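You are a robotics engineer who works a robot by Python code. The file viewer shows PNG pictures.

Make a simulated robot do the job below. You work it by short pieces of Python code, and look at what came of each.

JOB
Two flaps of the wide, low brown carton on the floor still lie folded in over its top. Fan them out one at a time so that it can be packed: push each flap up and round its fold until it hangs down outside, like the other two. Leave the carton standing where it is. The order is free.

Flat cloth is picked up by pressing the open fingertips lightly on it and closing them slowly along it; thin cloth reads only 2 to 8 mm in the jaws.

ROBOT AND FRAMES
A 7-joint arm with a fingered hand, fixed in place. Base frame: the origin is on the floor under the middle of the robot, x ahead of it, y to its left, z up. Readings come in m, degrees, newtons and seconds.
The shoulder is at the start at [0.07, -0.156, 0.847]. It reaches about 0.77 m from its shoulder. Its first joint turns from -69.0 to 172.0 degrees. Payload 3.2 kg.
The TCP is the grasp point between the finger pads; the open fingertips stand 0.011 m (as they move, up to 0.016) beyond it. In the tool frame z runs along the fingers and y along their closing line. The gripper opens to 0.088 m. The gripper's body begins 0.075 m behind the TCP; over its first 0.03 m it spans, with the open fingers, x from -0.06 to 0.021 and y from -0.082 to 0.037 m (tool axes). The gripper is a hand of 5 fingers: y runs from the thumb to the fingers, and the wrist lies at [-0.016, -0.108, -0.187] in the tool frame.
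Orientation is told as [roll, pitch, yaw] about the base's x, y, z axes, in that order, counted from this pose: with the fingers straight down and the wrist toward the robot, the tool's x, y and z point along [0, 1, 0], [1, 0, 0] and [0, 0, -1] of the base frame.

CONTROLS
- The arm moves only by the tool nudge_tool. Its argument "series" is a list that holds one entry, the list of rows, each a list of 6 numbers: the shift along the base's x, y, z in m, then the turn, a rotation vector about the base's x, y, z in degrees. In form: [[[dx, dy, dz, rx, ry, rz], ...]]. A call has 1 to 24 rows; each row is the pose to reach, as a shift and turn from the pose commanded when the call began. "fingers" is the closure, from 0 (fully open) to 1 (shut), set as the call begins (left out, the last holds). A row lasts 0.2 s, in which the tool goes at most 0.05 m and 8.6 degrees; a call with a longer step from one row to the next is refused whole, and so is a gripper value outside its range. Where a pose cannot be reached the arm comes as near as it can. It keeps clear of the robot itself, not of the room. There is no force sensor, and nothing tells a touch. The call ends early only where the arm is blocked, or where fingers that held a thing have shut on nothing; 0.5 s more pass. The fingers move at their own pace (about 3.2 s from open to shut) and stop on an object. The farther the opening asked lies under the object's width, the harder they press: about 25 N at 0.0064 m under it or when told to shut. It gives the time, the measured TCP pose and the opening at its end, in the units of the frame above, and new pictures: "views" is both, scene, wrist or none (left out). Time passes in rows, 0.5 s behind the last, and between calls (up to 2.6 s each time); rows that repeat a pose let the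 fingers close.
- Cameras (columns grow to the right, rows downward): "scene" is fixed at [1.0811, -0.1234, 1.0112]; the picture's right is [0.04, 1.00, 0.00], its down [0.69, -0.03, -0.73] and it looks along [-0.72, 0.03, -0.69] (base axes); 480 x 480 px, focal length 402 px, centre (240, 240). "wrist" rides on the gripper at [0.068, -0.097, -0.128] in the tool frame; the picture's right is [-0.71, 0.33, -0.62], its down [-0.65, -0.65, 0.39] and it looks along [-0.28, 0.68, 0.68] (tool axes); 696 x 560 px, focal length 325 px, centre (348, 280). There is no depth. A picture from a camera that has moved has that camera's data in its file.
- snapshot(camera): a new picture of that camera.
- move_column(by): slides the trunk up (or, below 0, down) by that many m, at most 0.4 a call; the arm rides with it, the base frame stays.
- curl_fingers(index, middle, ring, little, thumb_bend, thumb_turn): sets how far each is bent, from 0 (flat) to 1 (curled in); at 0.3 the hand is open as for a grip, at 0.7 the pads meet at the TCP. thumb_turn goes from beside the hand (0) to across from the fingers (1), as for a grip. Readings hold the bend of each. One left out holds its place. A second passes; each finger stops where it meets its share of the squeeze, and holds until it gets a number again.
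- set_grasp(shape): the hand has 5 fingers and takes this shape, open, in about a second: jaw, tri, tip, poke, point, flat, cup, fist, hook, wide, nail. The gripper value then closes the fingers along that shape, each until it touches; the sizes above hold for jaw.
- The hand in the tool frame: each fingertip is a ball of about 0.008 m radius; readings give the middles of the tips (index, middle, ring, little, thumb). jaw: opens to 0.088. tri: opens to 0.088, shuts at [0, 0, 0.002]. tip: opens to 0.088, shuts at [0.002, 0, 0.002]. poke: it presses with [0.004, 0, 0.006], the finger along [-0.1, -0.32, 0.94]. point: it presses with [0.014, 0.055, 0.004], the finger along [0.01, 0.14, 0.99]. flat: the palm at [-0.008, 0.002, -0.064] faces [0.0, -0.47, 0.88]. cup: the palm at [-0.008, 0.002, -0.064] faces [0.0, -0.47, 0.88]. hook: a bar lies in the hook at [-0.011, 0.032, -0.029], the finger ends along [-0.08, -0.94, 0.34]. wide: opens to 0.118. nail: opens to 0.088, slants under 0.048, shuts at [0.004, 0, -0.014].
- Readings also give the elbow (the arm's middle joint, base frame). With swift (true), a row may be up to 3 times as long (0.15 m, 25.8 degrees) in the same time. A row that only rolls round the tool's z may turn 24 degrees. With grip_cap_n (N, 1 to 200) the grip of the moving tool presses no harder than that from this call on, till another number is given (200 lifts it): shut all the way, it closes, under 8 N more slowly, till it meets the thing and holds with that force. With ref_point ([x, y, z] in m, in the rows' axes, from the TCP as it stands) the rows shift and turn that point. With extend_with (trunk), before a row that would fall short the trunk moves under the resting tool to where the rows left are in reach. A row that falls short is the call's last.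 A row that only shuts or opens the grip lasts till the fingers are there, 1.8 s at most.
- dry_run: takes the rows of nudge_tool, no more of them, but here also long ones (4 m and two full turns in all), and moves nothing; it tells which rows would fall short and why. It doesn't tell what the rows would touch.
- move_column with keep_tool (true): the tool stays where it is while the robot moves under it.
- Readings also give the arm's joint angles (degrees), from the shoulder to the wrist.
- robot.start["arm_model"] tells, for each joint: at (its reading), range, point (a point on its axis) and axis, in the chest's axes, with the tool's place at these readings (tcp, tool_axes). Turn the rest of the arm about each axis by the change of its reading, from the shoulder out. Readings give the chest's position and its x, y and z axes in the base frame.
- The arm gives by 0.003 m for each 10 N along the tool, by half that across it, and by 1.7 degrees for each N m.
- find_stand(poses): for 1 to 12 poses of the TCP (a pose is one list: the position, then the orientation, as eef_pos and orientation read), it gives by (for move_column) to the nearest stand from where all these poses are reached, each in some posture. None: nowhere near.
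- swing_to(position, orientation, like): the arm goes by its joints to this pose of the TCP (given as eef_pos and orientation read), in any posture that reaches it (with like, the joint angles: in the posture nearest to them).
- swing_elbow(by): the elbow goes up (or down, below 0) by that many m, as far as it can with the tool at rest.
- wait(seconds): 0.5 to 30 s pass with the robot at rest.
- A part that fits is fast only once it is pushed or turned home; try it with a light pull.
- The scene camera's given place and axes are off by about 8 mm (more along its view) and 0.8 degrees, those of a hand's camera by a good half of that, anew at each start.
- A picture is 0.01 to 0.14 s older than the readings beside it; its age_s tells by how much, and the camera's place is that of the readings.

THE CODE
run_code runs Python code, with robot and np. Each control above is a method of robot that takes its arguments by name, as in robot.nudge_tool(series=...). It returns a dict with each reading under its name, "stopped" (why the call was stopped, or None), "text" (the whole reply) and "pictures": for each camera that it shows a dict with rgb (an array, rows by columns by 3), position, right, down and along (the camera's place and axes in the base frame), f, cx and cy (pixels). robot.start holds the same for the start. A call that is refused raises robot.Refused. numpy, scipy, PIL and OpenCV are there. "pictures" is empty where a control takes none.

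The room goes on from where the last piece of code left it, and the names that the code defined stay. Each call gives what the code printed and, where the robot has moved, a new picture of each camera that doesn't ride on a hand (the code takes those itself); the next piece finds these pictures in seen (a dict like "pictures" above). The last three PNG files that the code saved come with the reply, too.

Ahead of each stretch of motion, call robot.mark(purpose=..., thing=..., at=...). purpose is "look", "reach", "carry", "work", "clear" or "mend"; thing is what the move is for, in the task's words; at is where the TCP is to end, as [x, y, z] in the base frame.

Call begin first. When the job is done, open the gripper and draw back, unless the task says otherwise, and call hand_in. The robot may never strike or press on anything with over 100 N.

Request:
begin()

```text
The code runs in /workdir/runs/start0.
time: 0.0
eef_pos: [0.2944, -0.3336, 0.6177]
orientation: [0.1, 0.1, 0.1]
grip_width: 0.088
shape: jaw
bend: [0.3, 0.3, 0.3, 0.3, 0.3, 0.98]
fingertips: [[0.0088, 0.0491, -0.0009], [-0.0094, 0.0521, 0.0031], [-0.0275, 0.0516, -0.0013], [-0.0467, 0.0473, -0.0201], [0.0, -0.0533, 0.002]]
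joint angles: [135.8, -9.0, -60.4, 143.9, -71.7, 66.6, 43.6]
elbow: [0.2526, -0.144, 1.0174]
trunk travel left (down, up): [-0.472, 0.368]
chest position: [-0.001, -0.0018, 0.8477]
chest axes: [[1.0, -0.0002, -0.0003], [0.0002, 1.0, 0.0013], [0.0003, -0.0013, 1.0]]
at 0 s; pictures: scene
```

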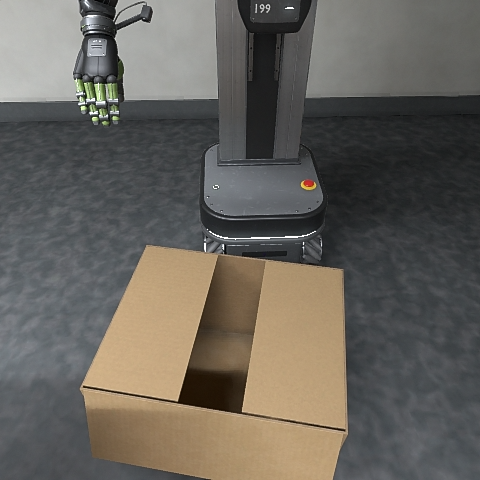

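```python
from PIL import Image
import json
s=robot.start
for k,v in s.items():
    if k not in('pictures',): print(k, v if k!='text' else '')
p=robot.snapshot(camera='scene')['pictures']['scene']
print({k:v for k,v in p.items() if k!='rgb'})
Image.fromarray(p['rgb']).resize((1440,1440),Image.LANCZOS).save('scene.png')
w=robot.snapshot(camera='wrist')['pictures']['wrist']
print({k:v for k,v in w.items() if k!='rgb'})
Image.fromarray(w['rgb']).resize((1392,1120),Image.LANCZOS).save('wrist.png')
P0=p;W0=w
```

```text
stopped None
text 
time 0.0
eef_pos [0.2944, -0.3336, 0.6177]
orientation [0.1, 0.1, 0.1]
grip_width 0.088
shape jaw
bend [0.3, 0.3, 0.3, 0.3, 0.3, 0.98]
fingertips [[0.0088, 0.0491, -0.0009], [-0.0094, 0.0521, 0.0031], [-0.0275, 0.0516, -0.0013], [-0.0467, 0.0473, -0.0201], [0.0, -0.0533, 0.002]]
joint angles [135.8, -9.0, -60.4, 143.9, -71.7, 66.6, 43.6]
elbow [0.2526, -0.144, 1.0174]
trunk travel left (down, up) [-0.472, 0.368]
chest position [-0.001, -0.0018, 0.8477]
chest axes [[1.0, -0.0002, -0.0003], [0.0002, 1.0, 0.0013], [0.0003, -0.0013, 1.0]]
arm_model {'at': [135.75, -9.03, -60.36, 143.86, -71.66, 66.59, 43.64], 'range': [[-66.0, 170.0], [-23.0, 147.0], [-147.0, 147.0], [2.0, 144.0], [-164.0, 164.0], [-115.0, 115.0], [-172.0, 172.0]], 'point': [[0.0698, -0.089, 0.0004], [0.0698, -0.1546, 0.0005], [0.1211, -0.1429, 0.0532], [0.2536, -0.1396, 0.1693], [0.247, -0.2178, 0.1061], [0.1871, -0.3482, -0.0412], [0.2202, -0.3482, -0.0852]], 'axis': [[0.0, -1.0, 0.0013], [0.7165, -0.0009, -0.6976], [0.6889, 0.1579, 0.7074], [0.5686, 0.4876, -0.6625], [-0.2912, -0.634, -0.7165], [0.5514, -0.7232, 0.4159], [0.6018, -0.0005, -0.7987]], 'slides': [False, False, False, False, False, False, False], 'tcp': [0.2949, -0.3321, -0.2281], 'tool_axes': [[-0.0002, 1.0, -0.0007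], [1.0, 0.0002, -0.0001], [-0.0001, -0.0007, -1.0]]}
{'position': array([ 1.0811, -0.1234,  1.0112]), 'right': array([0.0437, 0.999 , 0.    ]), 'down': array([ 0.6876, -0.0301, -0.7255]), 'along': array([-0.7248,  0.0317, -0.6882]), 'f': 401.8, 'cx': 240.0, 'cy': 240.0, 'age_s': 0.033}
{'position': array([ 0.1971, -0.267 ,  0.7461]), 'right': array([ 0.3324, -0.7091,  0.6219]), 'down': array([-0.6542, -0.6483, -0.3896]), 'along': array([ 0.6795, -0.2774, -0.6793]), 'f': 325.4, 'cx': 348.0, 'cy': 280.0, 'age_s': 0.03}
at 0 s; pictures: scene.png, wrist.png
```

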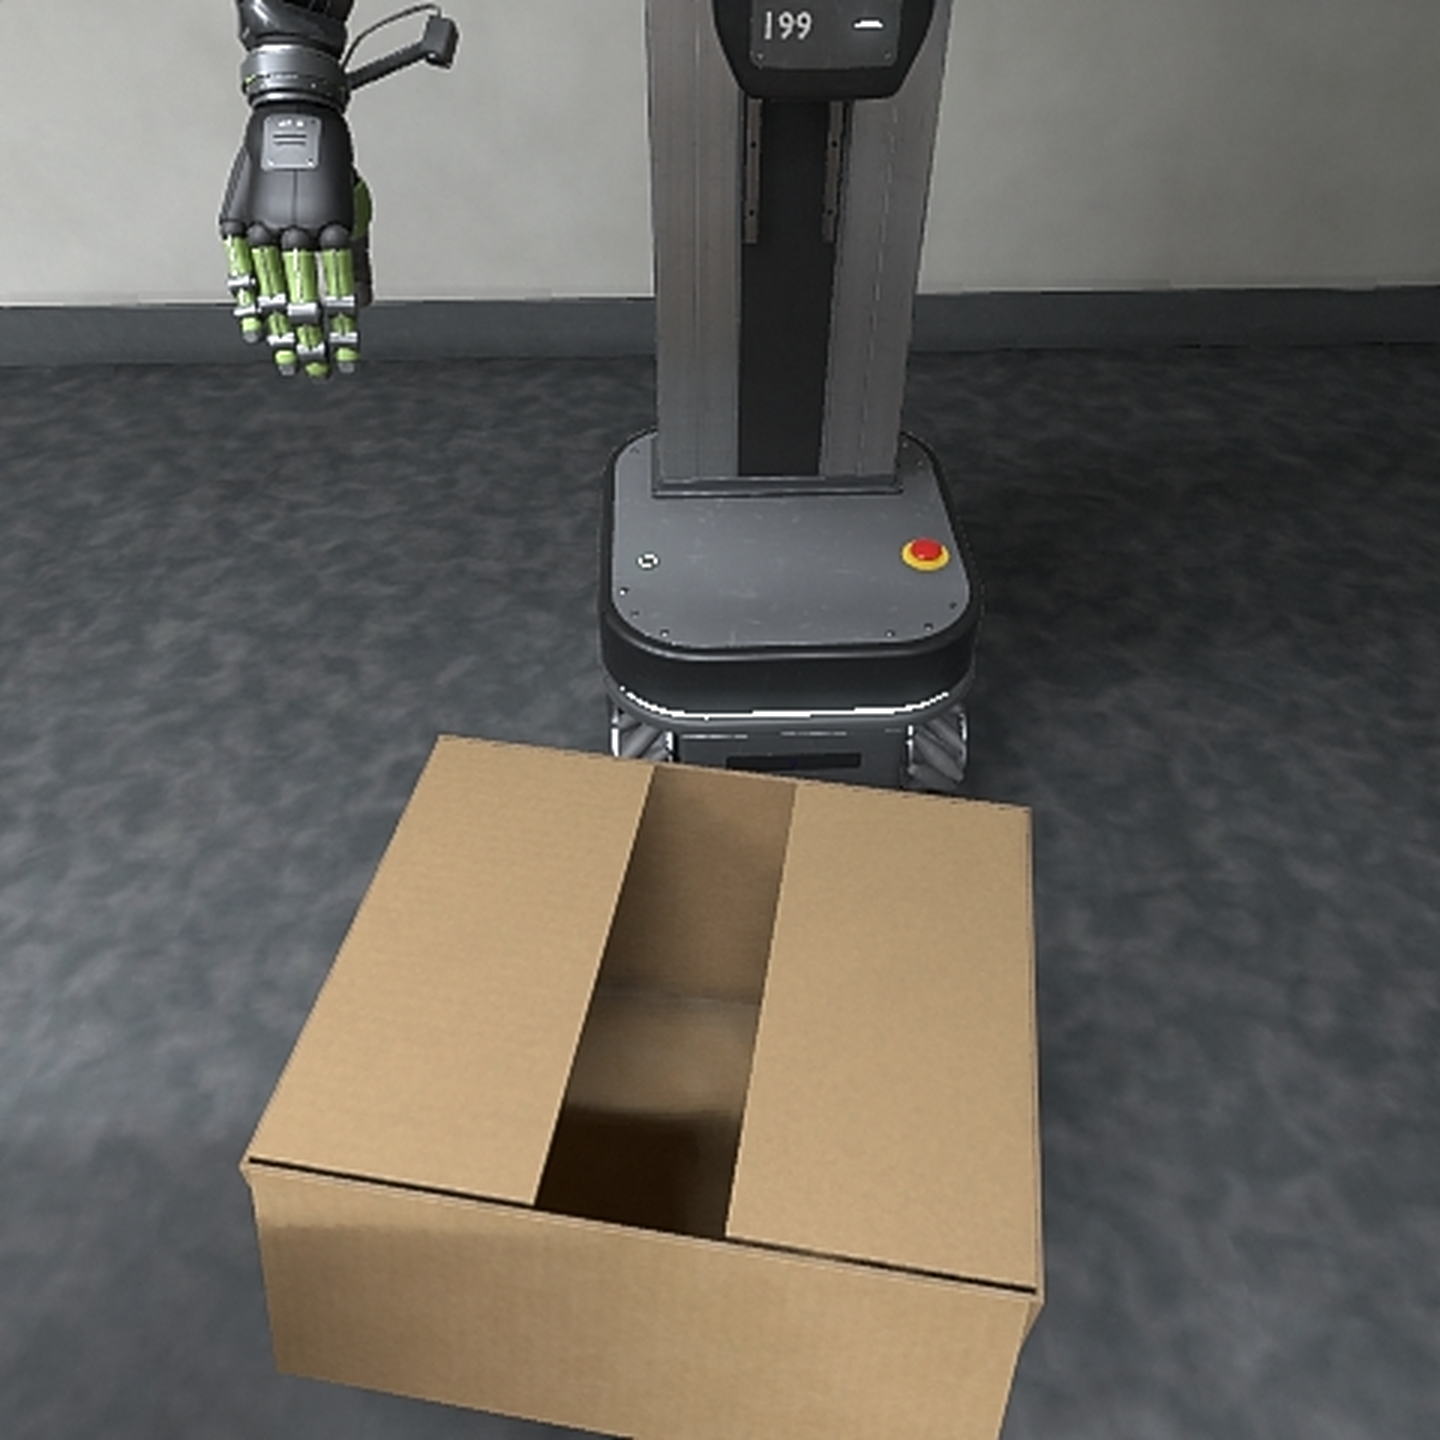

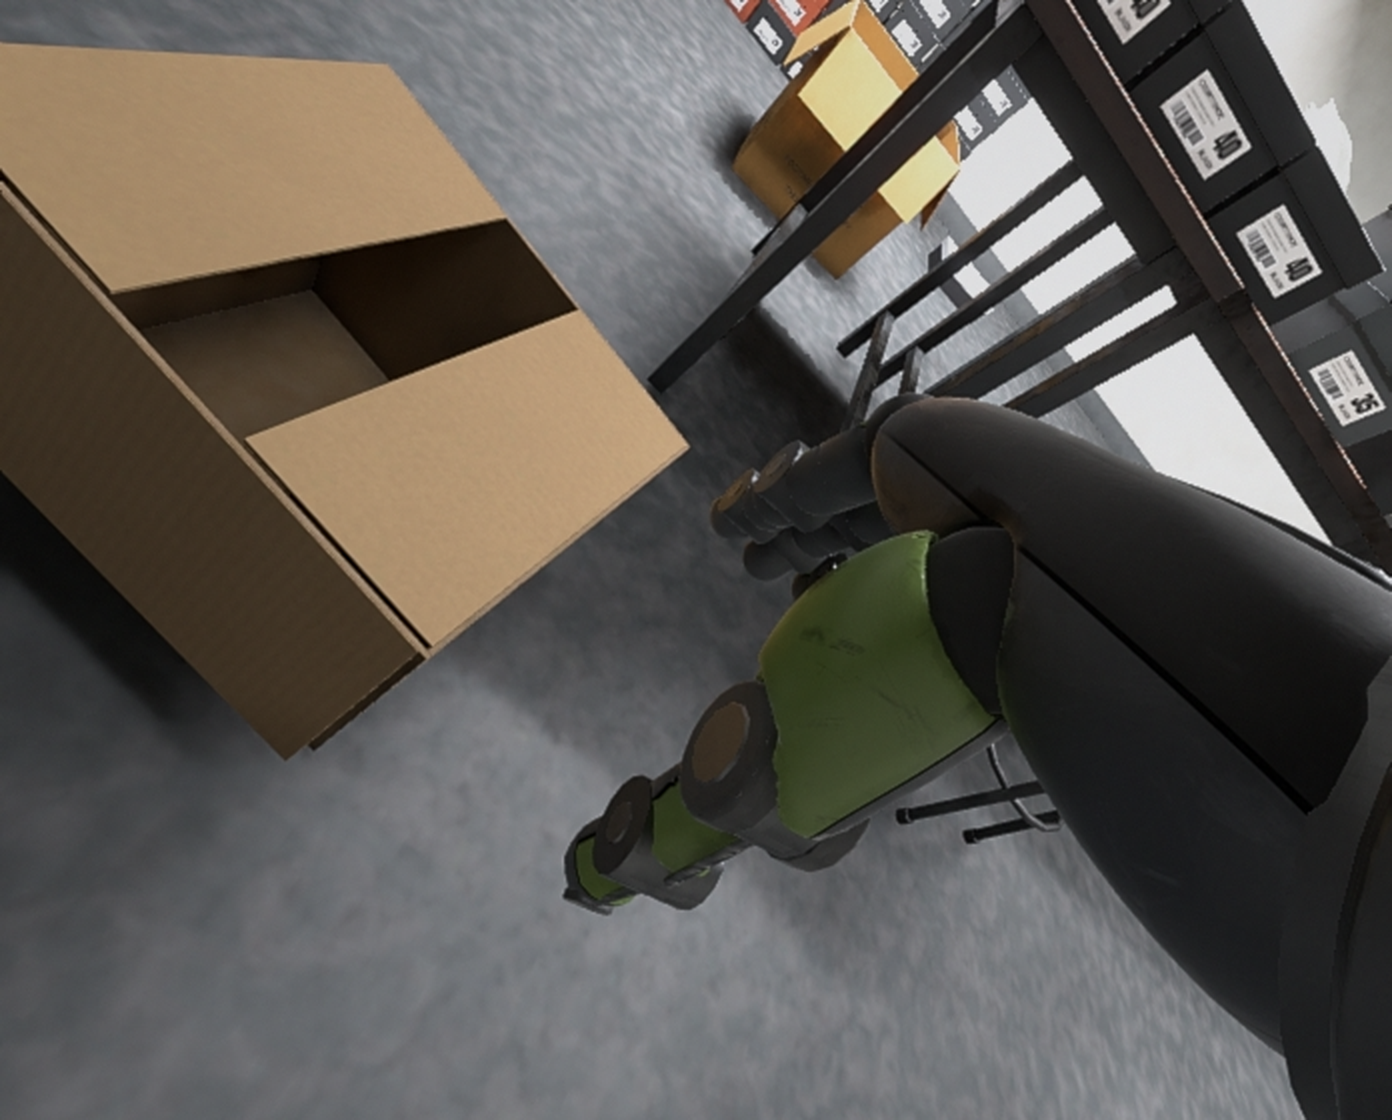

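```python
def ray(c,u,v):
    d=c['along']+c['right']*(u-c['cx'])/c['f']+c['down']*(v-c['cy'])/c['f']
    return np.array(c['position']),d/np.linalg.norm(d)
def tri(rs):
    A=np.zeros((3,3));b=np.zeros(3)
    for o,d in rs:
        M=np.eye(3)-np.outer(d,d);A+=M;b+=M@o
    x=np.linalg.solve(A,b)
    return x,[np.linalg.norm(np.cross(x-o,d)) for o,d in rs]
def proj(c,x):
    r=np.array(x)-c['position'];z=r@c['along']
    return np.array([c['cx']+c['f']*(r@c['right'])/z,c['cy']+c['f']*(r@c['down'])/z])
def onz(c,u,v,z):
    o,d=ray(c,u,v);return o+d*(z-o[2])/d[2]
np.set_printoptions(precision=4,suppress=True)
pts={'Rhn':((440,736),(430,648)),'Rhf':((248,1158),(689,446)),'Rfn':((655,765),(246,438)),'Rff':((535,1203),(577,311)),'Lfn':((797,784),(112,293)),'Lff':((726,1236),(506,218)),'Lhf':((1037,1290),(388,65))}
for k,(a,b) in pts.items():
    print(k,*tri([ray(P0,a[0]/3,a[1]/3),ray(W0,b[0]/2,b[1]/2)]))
Image.fromarray(P0['rgb'][230:480,60:370]).resize((1550,1250),Image.BICUBIC).save('scene.png')
Image.fromarray(W0['rgb'][0:400,0:360]).resize((1440,1600),Image.BICUBIC).save('wrist.png')
```

```text
Rhn [ 0.3853 -0.3067  0.3422] [np.float64(0.008969873557482824), np.float64(0.008969873557482718)]
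Rhf [ 0.7307 -0.3795  0.332 ] [np.float64(0.007640535015360676), np.float64(0.0076405350153607565)]
Rfn [ 0.4216 -0.1408  0.3406] [np.float64(0.004623799919847894), np.float64(0.004623799919847872)]
Rff [ 0.7622 -0.2092  0.3287] [np.float64(0.007425819667156913), np.float64(0.007425819667156796)]
Lfn [ 0.4436 -0.0334  0.3374] [np.float64(0.0031007488618080997), np.float64(0.0031007488618081534)]
Lff [ 0.7858 -0.1013  0.3293] [np.float64(0.005962693315598663), np.float64(0.0059626933155987405)]
Lhf [0.8228 0.0664 0.3297] [np.float64(0.004661398394981962), np.float64(0.004661398394982056)]
at 0 s; pictures: scene.png, wrist.png
```

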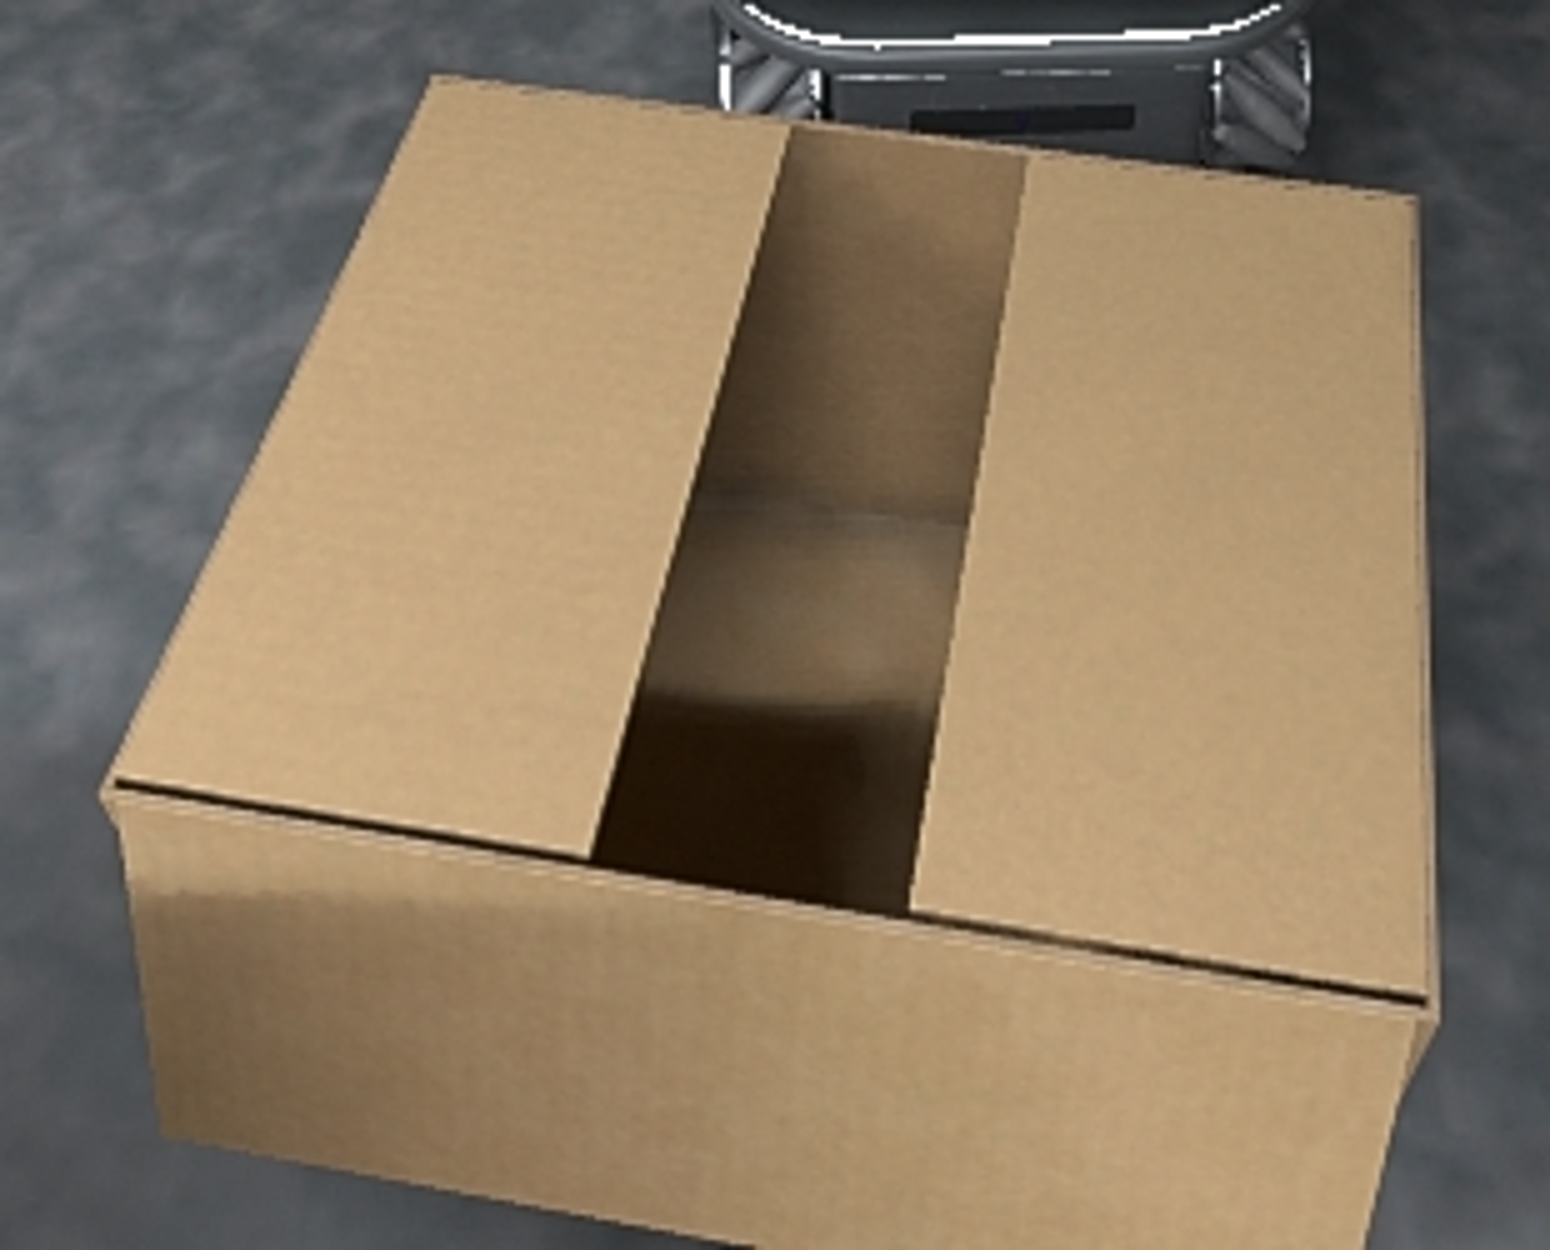

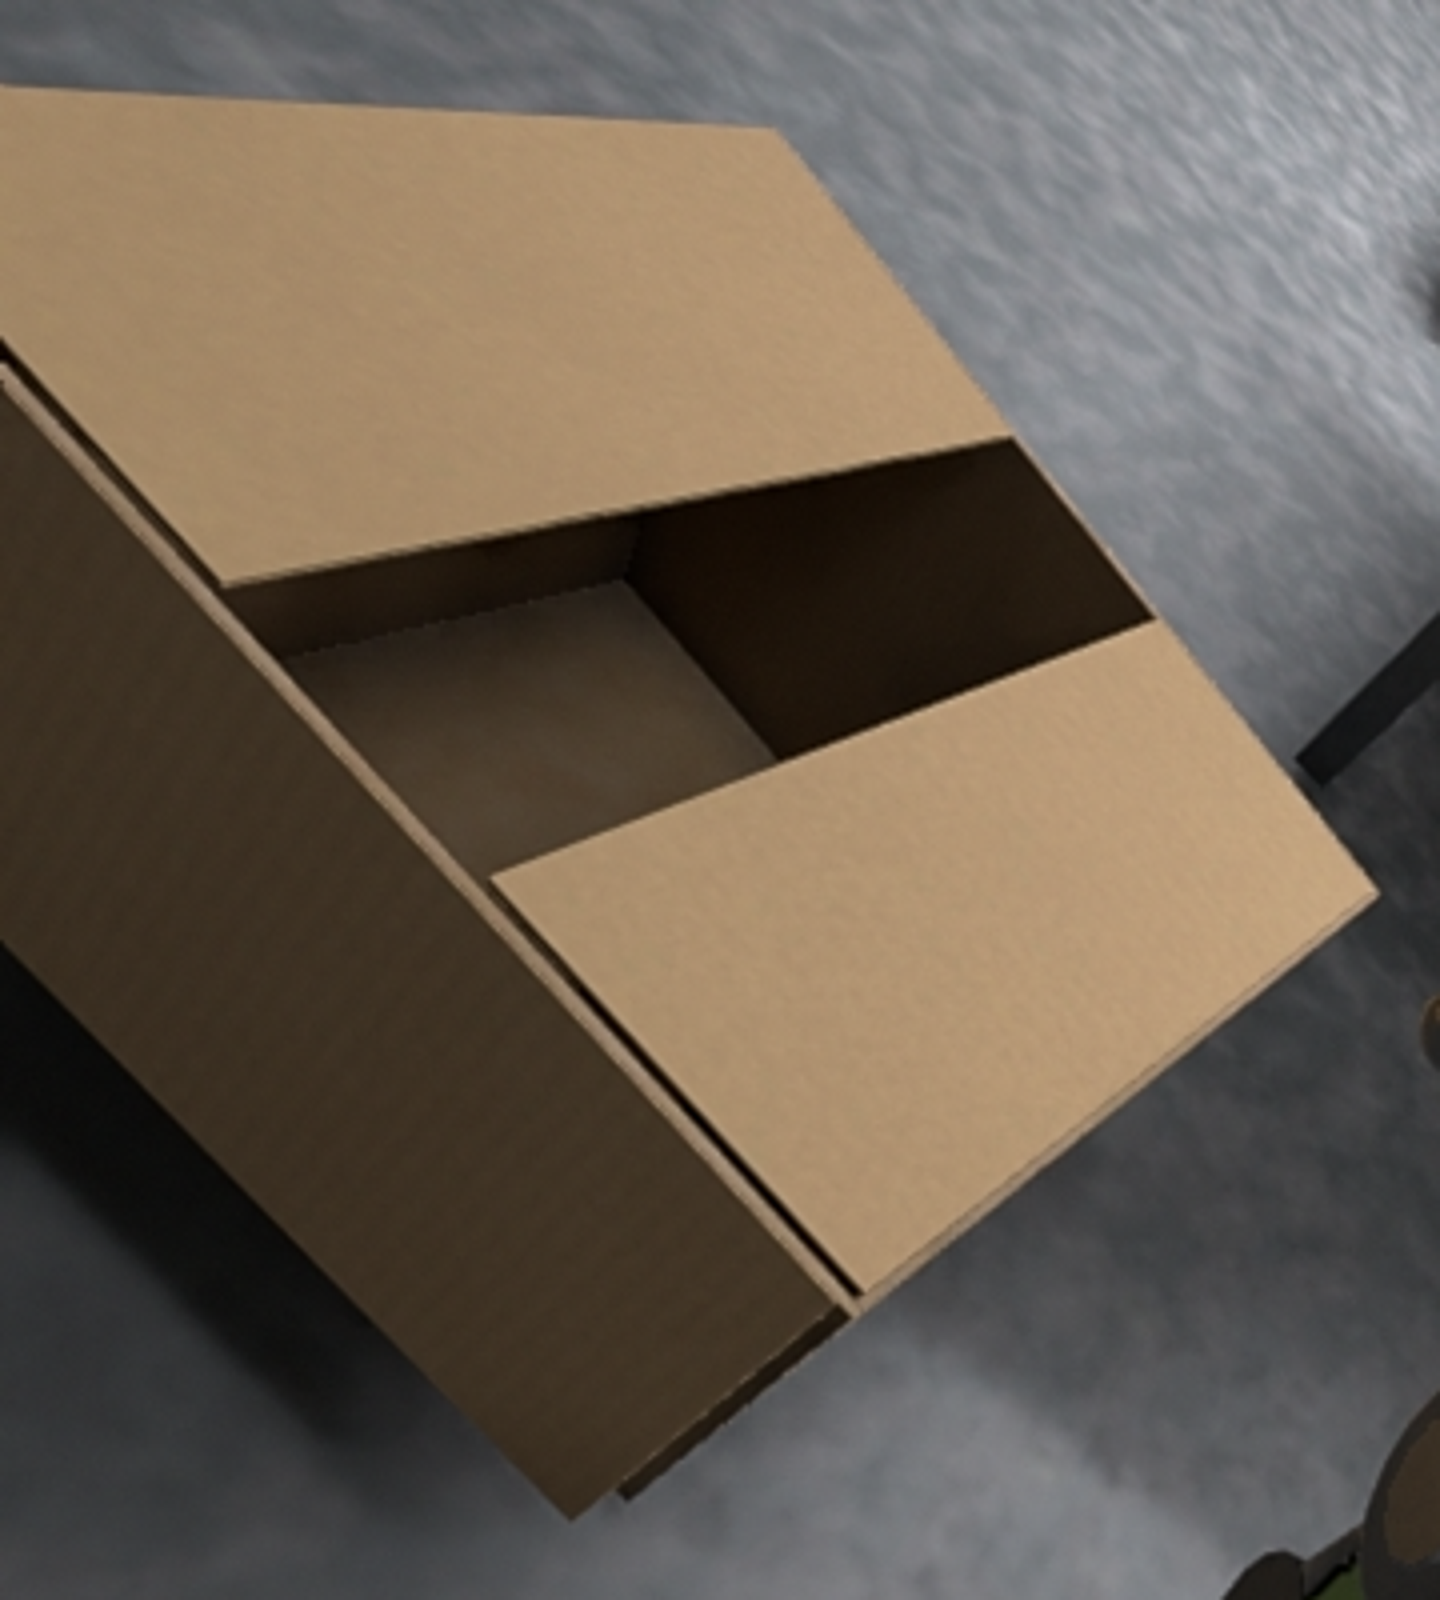

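```python
from scipy.optimize import least_squares
from scipy.spatial.transform import Rotation as Rot
R0=np.array([[0,1,0],[1,0,0],[0,0,-1.]]).T
def oriR(o): return Rot.from_euler('xyz',o,degrees=True).as_matrix()@R0
def Rori(R): return Rot.from_matrix(R@R0.T).as_euler('xyz',degrees=True)
def adj(c,e):
    r=Rot.from_rotvec(e[3:6]).as_matrix()
    d=dict(c);d['position']=c['position']+e[:3]
    for k in('right','down','along'): d[k]=r@c[k]
    return d
Image.fromarray(P0['rgb'][0:140,50:170]).resize((1080,1260),Image.BICUBIC).save('scene.png')
Rs=oriR(s['orientation'])
for t in s['fingertips']:
    q=proj(P0,np.array(s['eef_pos'])+Rs@np.array(t));print(q,(q-[50,0])*9)
def S(u,v): return np.array([u/5+60,v/5+230])
def Wp(u,v): return np.array([u/4,v/4])
def boxpts(x):
    cx,cy,yaw,D,W,H,L,a1,a2=x[:9]
    r=Rot.from_euler('z',yaw).as_matrix();c=np.array([cx,cy,0])
    f=lambda a,b,z:c+r@np.array([a,b,z])
    g=0.006
    return dict(Rhn=f(-D/2,-W/2,H),Rhf=f(D/2,-W/2,H),Lhn=f(-D/2,W/2,H),Lhf=f(D/2,W/2,H),
      Rfn=f(-D/2+g,-W/2+L,H+a1),Rff=f(D/2-g,-W/2+L,H+a1),Lfn=f(-D/2+g,W/2-L,H+a2),Lff=f(D/2-g,W/2-L,H+a2),
      Bn=f(-D/2,-W/2,0),Bf=f(D/2-.004,W/2-.004,0.004))
obsS=dict(Rhn=S(431,73),Rhf=S(100,792),Lhn=S(1419,196),Lhf=S(1441,1015),Rfn=S(792,127),Rff=S(591,858),Lfn=S(1027,158),Lff=S(909,910))
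obsW=dict(Rhn=Wp(855,1319),Rhf=Wp(1381,892),Lhf=Wp(777,128),Rfn=Wp(491,877),Rff=Wp(1155,620),Lfn=Wp(222,584),Lff=Wp(1012,435),Bn=Wp(628,1501),Bf=Wp(625,578))
def res(x):
    b=boxpts(x);cs=adj(P0,x[9:15]);cw=adj(W0,x[15:21]);r=[]
    for k,v in obsS.items(): r+=list((proj(cs,b[k])-v)/0.6)
    for k,v in obsW.items(): r+=list((proj(cw,b[k])-v)/0.6)
    r+=list(x[9:12]/0.006)+list(x[12:15]/np.radians(0.5))+list(x[15:18]/0.003)+list(x[18:21]/np.radians(0.35))
    return np.array(r)
x0=np.r_[0.6,-0.12,-0.2,0.36,0.46,0.335,0.17,0,0,np.zeros(12)]
o=least_squares(res,x0);print(o.x[:9],np.degrees(o.x[2]));print(o.x[9:12],np.degrees(o.x[12:15]),o.x[15:18],np.degrees(o.x[18:]));print(o.fun)
print(np.sqrt(np.diag(np.linalg.inv(o.jac.T@o.jac)))[:9])
for k,v in boxpts(o.x).items():print(k,v)
X=o.x
```

```text
[122.5772 131.1856] [ 653.1948 1180.67  ]
[113.5021 133.9827] [ 571.5192 1205.844 ]
[103.8352 132.0635] [ 484.5166 1188.5714]
[ 92.0843 122.4571] [ 378.7588 1102.114 ]
[126.5828 109.3022] [689.2456 983.7198]
[ 0.6137 -0.1159 -0.207   0.3631  0.4655  0.323   0.1771  0.001   0.0009] -11.863013884829247
[-0.0004  0.0039 -0.0044] [ 0.4169 -0.767  -0.1817] [ 0.0001 -0.001   0.0013] [-0.346  -0.133  -0.1179]
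[ 0.6003  0.7448 -0.3973  0.3349 -0.8333  0.0465  0.1725  0.5157  0.0047
  0.1112 -0.0938 -0.7106  0.4393 -0.4418  0.2748 -0.3942  0.6169 -1.5396
 -0.298   0.8026 -0.1194 -0.5639 -1.4363  0.5189  1.3668  0.3131 -0.0396
  0.1631  0.3643  0.6078  0.6217  0.1125 -0.3993  0.0625 -0.0632  0.6466
 -0.7401  0.8339 -1.5339 -0.3634  0.0316 -0.3233  0.4207 -0.9886 -0.3801
 -0.3369]
[0.0031 0.0032 0.0047 0.0017 0.002  0.0018 0.0009 0.0011 0.0011]
Rhn [ 0.3882 -0.3064  0.323 ]
Rhf [ 0.7435 -0.381   0.323 ]
Lhn [0.4839 0.1492 0.323 ]
Lhf [0.8392 0.0746 0.323 ]
Rfn [ 0.4305 -0.1343  0.324 ]
Rff [ 0.7741 -0.2065  0.324 ]
Lfn [ 0.4534 -0.0253  0.3239]
Lff [ 0.7969 -0.0975  0.3239]
Bn [ 0.3882 -0.3064  0.    ]
Bf [0.8345 0.0715 0.004 ]
at 0 s; pictures: scene.png
```

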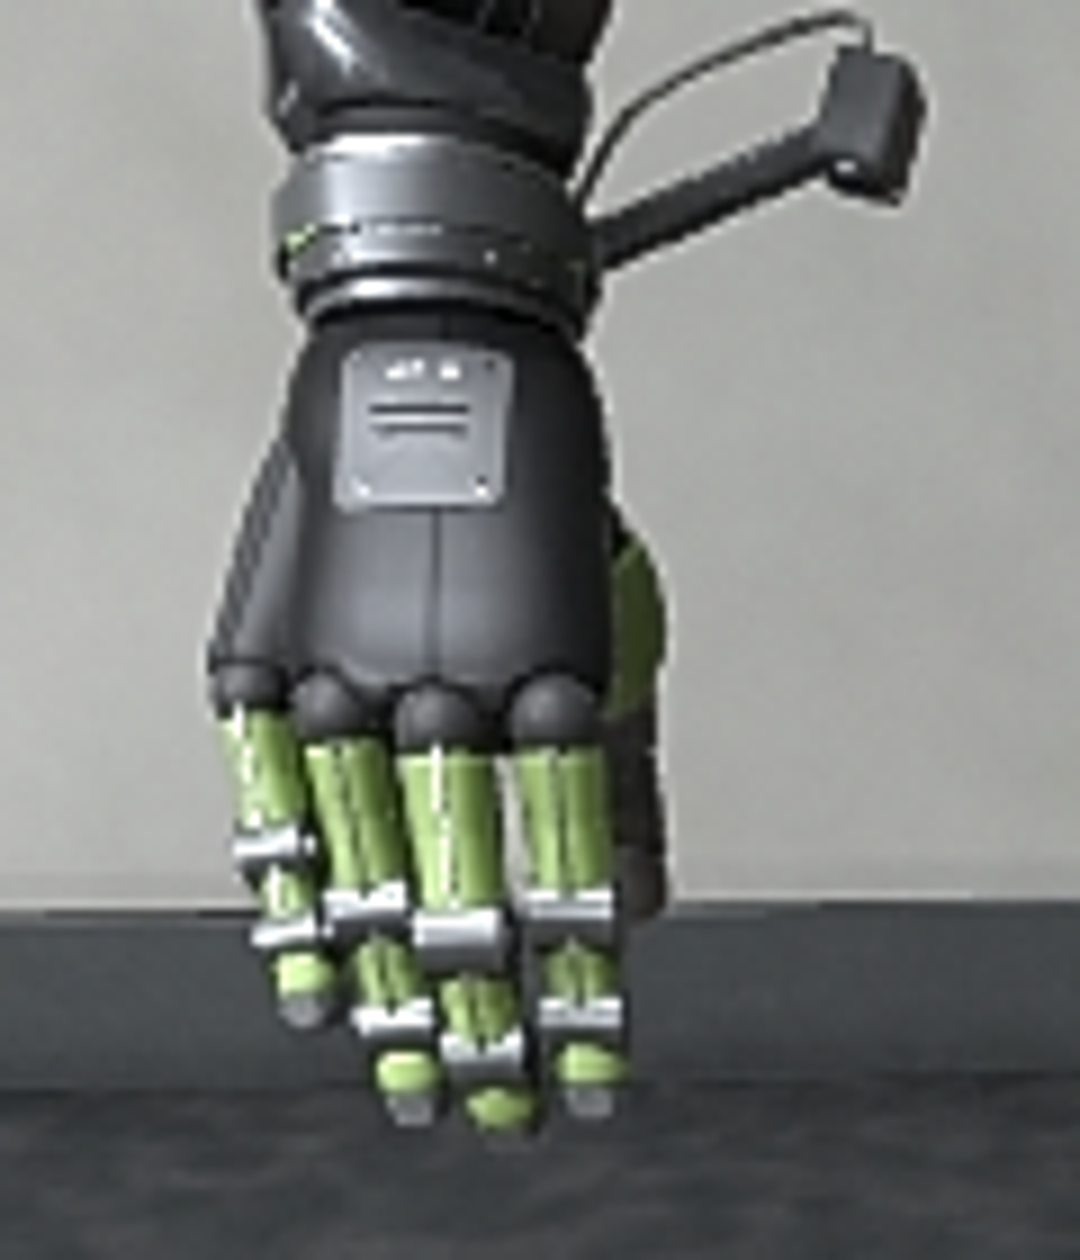

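```python
ft=[(591,1075),(502,1100),(409,1082),(305,990)]
ftw=[np.array(s['eef_pos'])+Rs@np.array(t) for t in s['fingertips'][:4]]
def res2(x):
    r=list(res(x));cs=adj(P0,x[9:15])
    for a,b in zip(ft,ftw): r+=list((proj(cs,b)-(np.array(a)/9+[50,0]))/1.2)
    return np.array(r)
o=least_squares(res2,X);print(o.x[:9],np.degrees(o.x[2]));print(o.x[9:12],np.degrees(o.x[12:15]),o.x[15:18],np.degrees(o.x[18:]));print(o.fun)
X=o.x
for k,v in boxpts(o.x).items():print(k,v)
CS=adj(P0,X[9:15])
print(proj(CS,W0['position']), np.array([870,125])/9+[50,0])
# surroundings
CW=adj(W0,X[15:21])
print('table leg',onz(CW,657/2,388/2,0), 'chair',onz(CW,843/2,352/2,0),onz(CW,900/2,817/2,0),onz(CW,968/2,837/2,0))
print('base front', onz(CS,790/3,790/3,0.03),onz(CS,790/3,650/3,0.25))
```

```text
[ 0.6155 -0.1136 -0.2058  0.3617  0.4638  0.3206  0.1764  0.001   0.001 ] -11.792688575724219
[-0.0018  0.0045 -0.0091] [ 0.58   -0.873  -0.1535] [ 0.0033  0.001  -0.0025] [-0.3195 -0.1505 -0.0432]
[ 0.3117  0.1601 -0.6483  0.2163 -0.8866  0.0207  0.2807  0.7184 -0.1019
 -0.2171 -0.0259 -0.6911  0.4096 -0.7115  0.4467 -0.3577  0.4716 -1.7674
 -0.5031  0.7831 -0.2345 -0.2078 -1.4453  0.5042  1.1485  0.4357  0.0699
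  0.1669  0.2148  0.7117  0.8574 -0.1297 -0.2249 -0.2272 -0.292   0.7469
 -1.5161  1.16   -1.746  -0.307   1.0935  0.3374 -0.8216 -0.9127 -0.43
 -0.1234 -0.3397  0.4252  0.1841  0.4241  0.5639  0.373   0.1559  0.5765]
Rhn [ 0.3911 -0.3036  0.3206]
Rhf [ 0.7452 -0.3776  0.3206]
Lhn [0.4859 0.1504 0.3206]
Lhf [0.84   0.0764 0.3206]
Rfn [ 0.433  -0.1322  0.3216]
Rff [ 0.7754 -0.2036  0.3216]
Lfn [ 0.4557 -0.0236  0.3216]
Lff [ 0.798  -0.095   0.3216]
Bn [ 0.3911 -0.3036  0.    ]
Bf [0.8352 0.0733 0.004 ]
[144.1615  25.0669] [146.6667  13.8889]
table leg [ 1.2154 -0.3483  0.    ] chair [ 1.9478 -0.6888 -0.    ] [ 0.8192 -1.1589  0.    ] [ 0.895  -1.3619  0.    ]
base front [0.1977 0.0088 0.03  ] [ 0.218  -0.0043  0.25  ]
at 0 s; pictures: none, as the robot has not moved
```

```python
# hand joints by triangulation (index finger)
def totool(x): return Rs.T@(x-np.array(s['eef_pos']))
def S9(u,v): return np.array([u/9+50,v/9])
for n,a,b in [('MCP',(554,722),(905,432)),('PIP',(568,915),(790,475)),('DIP',(581,1015),(745,500)),('tip',(591,1075),(732,517))]:
    x,e=tri([ray(CS,*S9(*a)),ray(CW,b[0]/2,b[1]/2)]);print(n,totool(x),e)
# hanging flap angle
C=np.array([X[0],X[1],0]);YAW=X[2];RB=Rot.from_euler('z',YAW).as_matrix();D,Wd,H,L=X[3:7]
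def B(a,b,z): return C+RB@np.array([a,b,z])
def toB(x): return RB.T@(np.array(x)-C)
def onb(c,u,v,b):
    o,d=ray(c,u,v);o=toB(o);d=RB.T@d;return o+d*(b-o[1])/d[1]
print('near flap',onb(CW,836/4,1303/4,-Wd/2+.006),onb(CW,573/4,1520/4,-Wd/2+.006))
print('far flap',onb(CS,*S(115,803),-Wd/2+.006),onb(CS,*S(162,1137),-Wd/2+.006))
for ang in (0,5,10,15,20):
    t=np.radians(ang)
    print(ang,proj(CW,B(-D/2-.003-L*np.sin(t),-Wd/2+.006,H-L*np.cos(t)))*4,(proj(CS,B(D/2+.003+L*np.sin(t),-Wd/2+.006,H-L*np.cos(t)))-[60,230])*5)
am=s['arm_model']
pp=np.array(am['point']);print(np.linalg.norm(pp[3]-pp[1]),np.linalg.norm(pp[5]-pp[3]))
r=robot.dry_run(series=[[[0.15,0.2,0.0,0,0,40]]]);print(r)
```

```text
MCP [ 0.0144  0.0323 -0.0715] [np.float64(0.0008823044956985036), np.float64(0.000882304495698563)]
PIP [ 0.0139  0.0458 -0.0354] [np.float64(0.0026816476216875206), np.float64(0.0026816476216875184)]
DIP [ 0.0133  0.0505 -0.0154] [np.float64(0.0026731306749652375), np.float64(0.002673130674965139)]
tip [ 0.0117  0.0535 -0.004 ] [np.float64(0.0007106306119146872), np.float64(0.0007106306119146901)]
near flap [-0.2042 -0.2259  0.367 ] [-0.259  -0.2259  0.2394]
far flap [ 0.1822 -0.2259  0.3174] [ 0.2397 -0.2259  0.1525]
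0 [ 693.4113 1429.6532] [223.8561 998.2211]
5 [ 661.5796 1454.8797] [ 208.4137 1036.4147]
10 [ 629.362  1480.3523] [ 191.8651 1074.1786]
15 [ 596.8372 1506.0044] [ 174.2375 1111.3144]
20 [ 564.1044 1531.7527] [ 155.5659 1147.6027]
0.25000175999380486 0.3037210233092204
{'stopped': None, 'text': 'every row is in reach\nfingertips at the last pose, as now bent (base frame): [[0.478, -0.094, 0.619], [0.491, -0.107, 0.615], [0.502, -0.122, 0.619], [0.511, -0.138, 0.638], [0.404, -0.167, 0.616]]', 'every row is in reach': '', 'fingertips at the last pose, as now bent (base frame)': [[0.478, -0.094, 0.619], [0.491, -0.107, 0.615], [0.502, -0.122, 0.619], [0.511, -0.138, 0.638], [0.404, -0.167, 0.616]], 'pictures': {}}
at 0 s; pictures: scene
```

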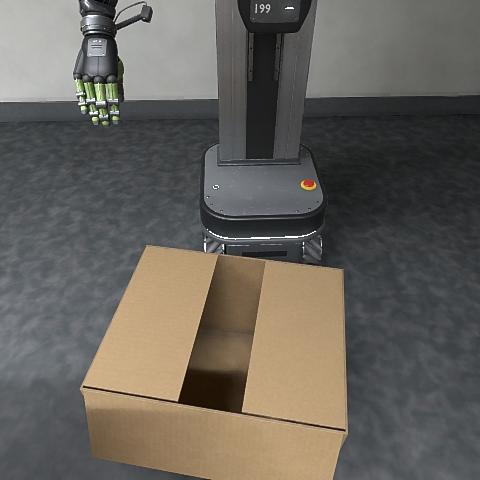

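```python
from scipy.interpolate import PchipInterpolator as PI
from scipy.spatial.transform import Slerp
AT=np.array(am['at']);RG=np.array(am['range']);PT=np.array(am['point']);AX=np.array(am['axis']);AX/=np.linalg.norm(AX,axis=1)[:,None]
def fk(q):
    R=np.eye(3);t=np.zeros(3);P=[]
    for i in range(7):
        P.append(R@PT[i]+t)
        r=Rot.from_rotvec(AX[i]*np.radians(q[i]-AT[i])).as_matrix()
        t=R@(PT[i]-r@PT[i])+t;R=R@r
    return R@np.array(am['tcp'])+t,R@np.array(am['tool_axes']).T,np.array(P)
def ik(p,R,q0,chest):
    def f(q):
        a,b,_=fk(q)
        return np.r_[(a+chest-p)*1000,np.degrees(Rot.from_matrix(b@R.T).as_rotvec())*3,(q-q0)*0.02,(q-RG.mean(1))/(RG[:,1]-RG[:,0])*0.6]
    o=least_squares(f,np.clip(q0,RG[:,0]+.01,RG[:,1]-.01),bounds=(RG[:,0],RG[:,1]))
    return o.x,np.linalg.norm(o.fun[:6])
FD=np.array([0,0.88,0.47]);FD/=np.linalg.norm(FD);E0=np.degrees(np.arctan2(FD[2],FD[1]))
def handR(psi,e,rho):
    return RB@Rot.from_euler('z',psi,degrees=True).as_matrix()@Rot.from_euler('y',e-E0,degrees=True).as_matrix()@R0@Rot.from_rotvec(FD*np.radians(rho)).as_matrix()
TIP=np.array([-0.008,0.089,-0.02]);HB=Wd/2-0.002
def arcpose(sg,th,r,a,psi,e,rho,off=0.01):
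    t=np.radians(th);u=np.array([0,-sg*np.cos(t),np.sin(t)]);n=np.array([0,-sg*np.sin(t),-np.cos(t)])
    tip=B(*(np.array([a,sg*HB,H])+r*u+off*n));R=handR(psi,e,rho)
    return tip-R@TIP,R
KL=np.array([[-18,.14,-.03,60,40,0],[90,.14,-.06,45,33,0],[180,.14,-.08,20,42,0],[248,.14,-.09,-8,50,0]])
KR=np.array([[-18,.14,-.02,-55,33,0],[90,.14,-.03,-35,35,0],[180,.14,-.03,-10,48,0],[248,.14,-.03,15,60,-25]])
for dz in(-0.2,-0.28,-0.35):
    chest=np.array(s['chest position'])+[0,0,dz];q=AT.copy();print('dz',dz)
    p0=np.array(s['eef_pos'])+[0,0,dz];p1,R1=arcpose(1,*KL[0]);sl=Slerp([0,1],Rot.from_matrix([Rs,R1]))
    for t in np.linspace(0,1,10): q,e=ik(p0+(p1-p0)*t,sl(t).as_matrix(),q,chest)
    for sg,K in((1,KL),(-1,KR)):
        f=PI(K[:,0],K)
        for i,th in enumerate(np.linspace(-18,248,19)):
            p,R=arcpose(sg,*f(th));q,e=ik(p,R,q,chest)
            if i%3==0:print(sg,round(th),p.round(3),q.round(0),round(e,1),'elb',(fk(q)[2][3]+chest).round(2),'wr',(fk(q)[2][5]+chest).round(2))
poses=[list(arcpose(sg,*k)[0])+list(Rori(arcpose(sg,*k)[1])) for sg,K in((1,KL),(-1,KR)) for k in K]
print(robot.find_stand(poses=[[float(v) for v in p] for p in poses])['text'])
```

```text
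dz -0.2
1 -18 [ 0.54  -0.072  0.267] [105. -23. -23.  75. -95.  39.  79.] 0.0 elb [ 0.3  -0.07  0.69] wr [ 0.51 -0.13  0.47]
1 26 [ 0.523 -0.064  0.365] [129. -23. -14.  96. -93.  39.  77.] 0.0 elb [ 0.26 -0.07  0.77] wr [ 0.47 -0.13  0.56]
1 71 [0.52  0.02  0.437] [ 146.  -23.    4.   99. -112.   27.  107.] 0.0 elb [ 0.22 -0.06  0.82] wr [ 0.46 -0.05  0.63]
1 115 [0.524 0.139 0.441] [ 140.  -23.   20.   84. -164.   19.  169.] 11.6 elb [ 0.23 -0.05  0.8 ] wr [0.46 0.07 0.64]
1 159 [0.524 0.236 0.377] [ 120.  -23.   24.   70. -164.   14.  172.] 69.3 elb [ 0.28 -0.05  0.74] wr [0.47 0.1  0.56]
1 204 [0.516 0.267 0.28 ] [  67.  -23.   90.   35. -131.  -60.   68.] 33.5 elb [ 0.27 -0.03  0.56] wr [0.44 0.21 0.49]
1 248 [0.505 0.228 0.209] [  59.  -23.   90.   28. -132.  -60.   82.] 34.1 elb [ 0.26 -0.03  0.54] wr [0.44 0.18 0.43]
-1 -18 [ 0.547 -0.121  0.256] [  64.   25.   92.   70. -138.  -88.  119.] 0.0 elb [ 0.28 -0.24  0.55] wr [ 0.5  -0.04  0.45]
-1 26 [ 0.531 -0.124  0.362] [  75.   37.   94.   92. -131.  -98.  114.] 0.0 elb [ 0.28 -0.28  0.59] wr [ 0.47 -0.05  0.56]
-1 71 [ 0.5   -0.202  0.439] [  82.   60.   97.  110. -124.  -97.   99.] 0.0 elb [ 0.22 -0.36  0.63] wr [ 0.43 -0.15  0.64]
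-1 115 [ 0.465 -0.316  0.446] [  83.   85.   97.  114. -117.  -81.   72.] 0.0 elb [ 0.12 -0.4   0.65] wr [ 0.4  -0.28  0.65]
-1 159 [ 0.437 -0.407  0.385] [  79.   93.   91.  100. -104.  -64.   39.] 0.0 elb [ 0.08 -0.41  0.65] wr [ 0.38 -0.4   0.59]
-1 204 [ 0.426 -0.437  0.291] [ 73.  82.  83.  80. -93. -54.  10.] 0.0 elb [ 0.13 -0.4   0.63] wr [ 0.4  -0.44  0.51]
-1 248 [ 0.443 -0.416  0.226] [  70.   65.   77.   69. -100.  -51.  -14.] 0.0 elb [ 0.19 -0.37  0.6 ] wr [ 0.45 -0.38  0.44]
dz -0.28
1 -18 [ 0.54  -0.072  0.267] [ 121.  -23.  -19.   84. -104.   42.   85.] 0.0 elb [ 0.28 -0.07  0.67] wr [ 0.51 -0.13  0.47]
1 26 [ 0.523 -0.064  0.365] [ 142.  -23.  -13.   98. -106.   44.   89.] 0.0 elb [ 0.23 -0.06  0.73] wr [ 0.47 -0.13  0.56]
1 71 [0.52  0.02  0.437] [ 157.  -23.    3.   97. -125.   37.  121.] 0.0 elb [ 0.18 -0.06  0.77] wr [ 0.46 -0.05  0.63]
1 115 [0.524 0.139 0.441] [ 150.  -23.   21.   82. -164.   31.  172.] 7.0 elb [ 0.2  -0.05  0.75] wr [0.46 0.07 0.64]
1 159 [0.524 0.236 0.377] [ 134.  -23.   25.   74. -159.   21.  172.] 69.3 elb [ 0.25 -0.05  0.7 ] wr [0.47 0.1  0.56]
1 204 [0.516 0.267 0.28 ] [ 117.  -23.   26.   74. -149.    4.  172.] 101.3 elb [ 0.28 -0.05  0.65] wr [0.44 0.11 0.44]
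1 248 [0.505 0.228 0.209] [  69.  -23.   90.   33. -123.  -71.   81.] 18.2 elb [ 0.27 -0.03  0.49] wr [0.45 0.2  0.42]
-1 -18 [ 0.547 -0.121  0.256] [  75.   30.   90.   81. -130.  -96.  119.] 0.0 elb [ 0.29 -0.26  0.51] wr [ 0.5  -0.04  0.45]
-1 26 [ 0.531 -0.124  0.362] [  86.   39.   93.   95. -122. -104.  112.] 0.0 elb [ 0.28 -0.29  0.56] wr [ 0.47 -0.05  0.56]
-1 71 [ 0.5   -0.202  0.439] [  95.   59.   97.  108. -115. -104.   94.] 0.0 elb [ 0.22 -0.36  0.58] wr [ 0.43 -0.15  0.64]
-1 115 [ 0.465 -0.316  0.446] [  96.   83.   97.  112. -110.  -92.   67.] 0.0 elb [ 0.13 -0.4   0.58] wr [ 0.4  -0.28  0.65]
-1 159 [ 0.437 -0.407  0.385] [  92.   94.   92.  100. -101.  -78.   36.] 0.0 elb [ 0.08 -0.41  0.57] wr [ 0.38 -0.4   0.59]
-1 204 [ 0.426 -0.437  0.291] [ 85.  88.  84.  86. -94. -67.  10.] 0.0 elb [ 0.11 -0.4   0.56] wr [ 0.4  -0.44  0.51]
-1 248 [ 0.443 -0.416  0.226] [  81.   74.   77.   81. -101.  -63.  -14.] 0.0 elb [ 0.16 -0.39  0.55] wr [ 0.45 -0.38  0.44]
dz -0.35
1 -18 [ 0.54  -0.072  0.267] [ 132.  -23.  -17.   87. -112.   47.   93.] 0.0 elb [ 0.26 -0.07  0.63] wr [ 0.51 -0.13  0.47]
1 26 [ 0.523 -0.064  0.365] [ 151.  -23.  -14.   97. -115.   51.   99.] 0.0 elb [ 0.2  -0.07  0.69] wr [ 0.47 -0.13  0.56]
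1 71 [0.52  0.02  0.437] [ 163.  -23.    1.   92. -131.   47.  130.] 0.0 elb [ 0.16 -0.06  0.71] wr [ 0.46 -0.05  0.63]
1 115 [0.524 0.139 0.441] [ 156.  -23.   19.   75. -162.   43.  172.] 6.2 elb [ 0.18 -0.05  0.69] wr [0.46 0.08 0.64]
1 159 [0.524 0.236 0.377] [ 143.  -23.   25.   73. -157.   30.  172.] 70.6 elb [ 0.22 -0.05  0.66] wr [0.46 0.1  0.56]
1 204 [0.516 0.267 0.28 ] [ 130.  -23.   27.   80. -145.   10.  172.] 103.4 elb [ 0.26 -0.05  0.62] wr [0.44 0.11 0.44]
1 248 [0.505 0.228 0.209] [  79.  -23.   90.   36. -115.  -79.   81.] 10.5 elb [ 0.28 -0.03  0.46] wr [0.46 0.21 0.42]
-1 -18 [ 0.547 -0.121  0.256] [  86.   33.   87.   85. -121. -101.  118.] 0.0 elb [ 0.29 -0.27  0.48] wr [ 0.5  -0.04  0.45]
-1 26 [ 0.531 -0.124  0.362] [  97.   38.   91.   94. -114. -108.  109.] 0.0 elb [ 0.28 -0.29  0.53] wr [ 0.47 -0.05  0.56]
-1 71 [ 0.5   -0.202  0.439] [ 107.   56.   95.  103. -108. -109.   90.] 0.0 elb [ 0.22 -0.35  0.55] wr [ 0.43 -0.15  0.64]
-1 115 [ 0.465 -0.316  0.446] [ 109.   78.   96.  106. -106. -101.   63.] 0.0 elb [ 0.14 -0.39  0.53] wr [ 0.4  -0.28  0.65]
-1 159 [ 0.437 -0.407  0.385] [ 106.   90.   91.   97. -100.  -90.   34.] 0.0 elb [ 0.09 -0.41  0.51] wr [ 0.38 -0.4   0.59]
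-1 204 [ 0.426 -0.437  0.291] [ 98.  89.  83.  88. -94. -79.   9.] 0.0 elb [ 0.1 -0.4  0.5] wr [ 0.4  -0.44  0.51]
-1 248 [ 0.443 -0.416  0.226] [  92.   78.   77.   86. -100.  -73.  -15.] 0.0 elb [ 0.15 -0.39  0.5 ] wr [ 0.45 -0.38  0.44]
by: None
at 0 s; pictures: scene
```

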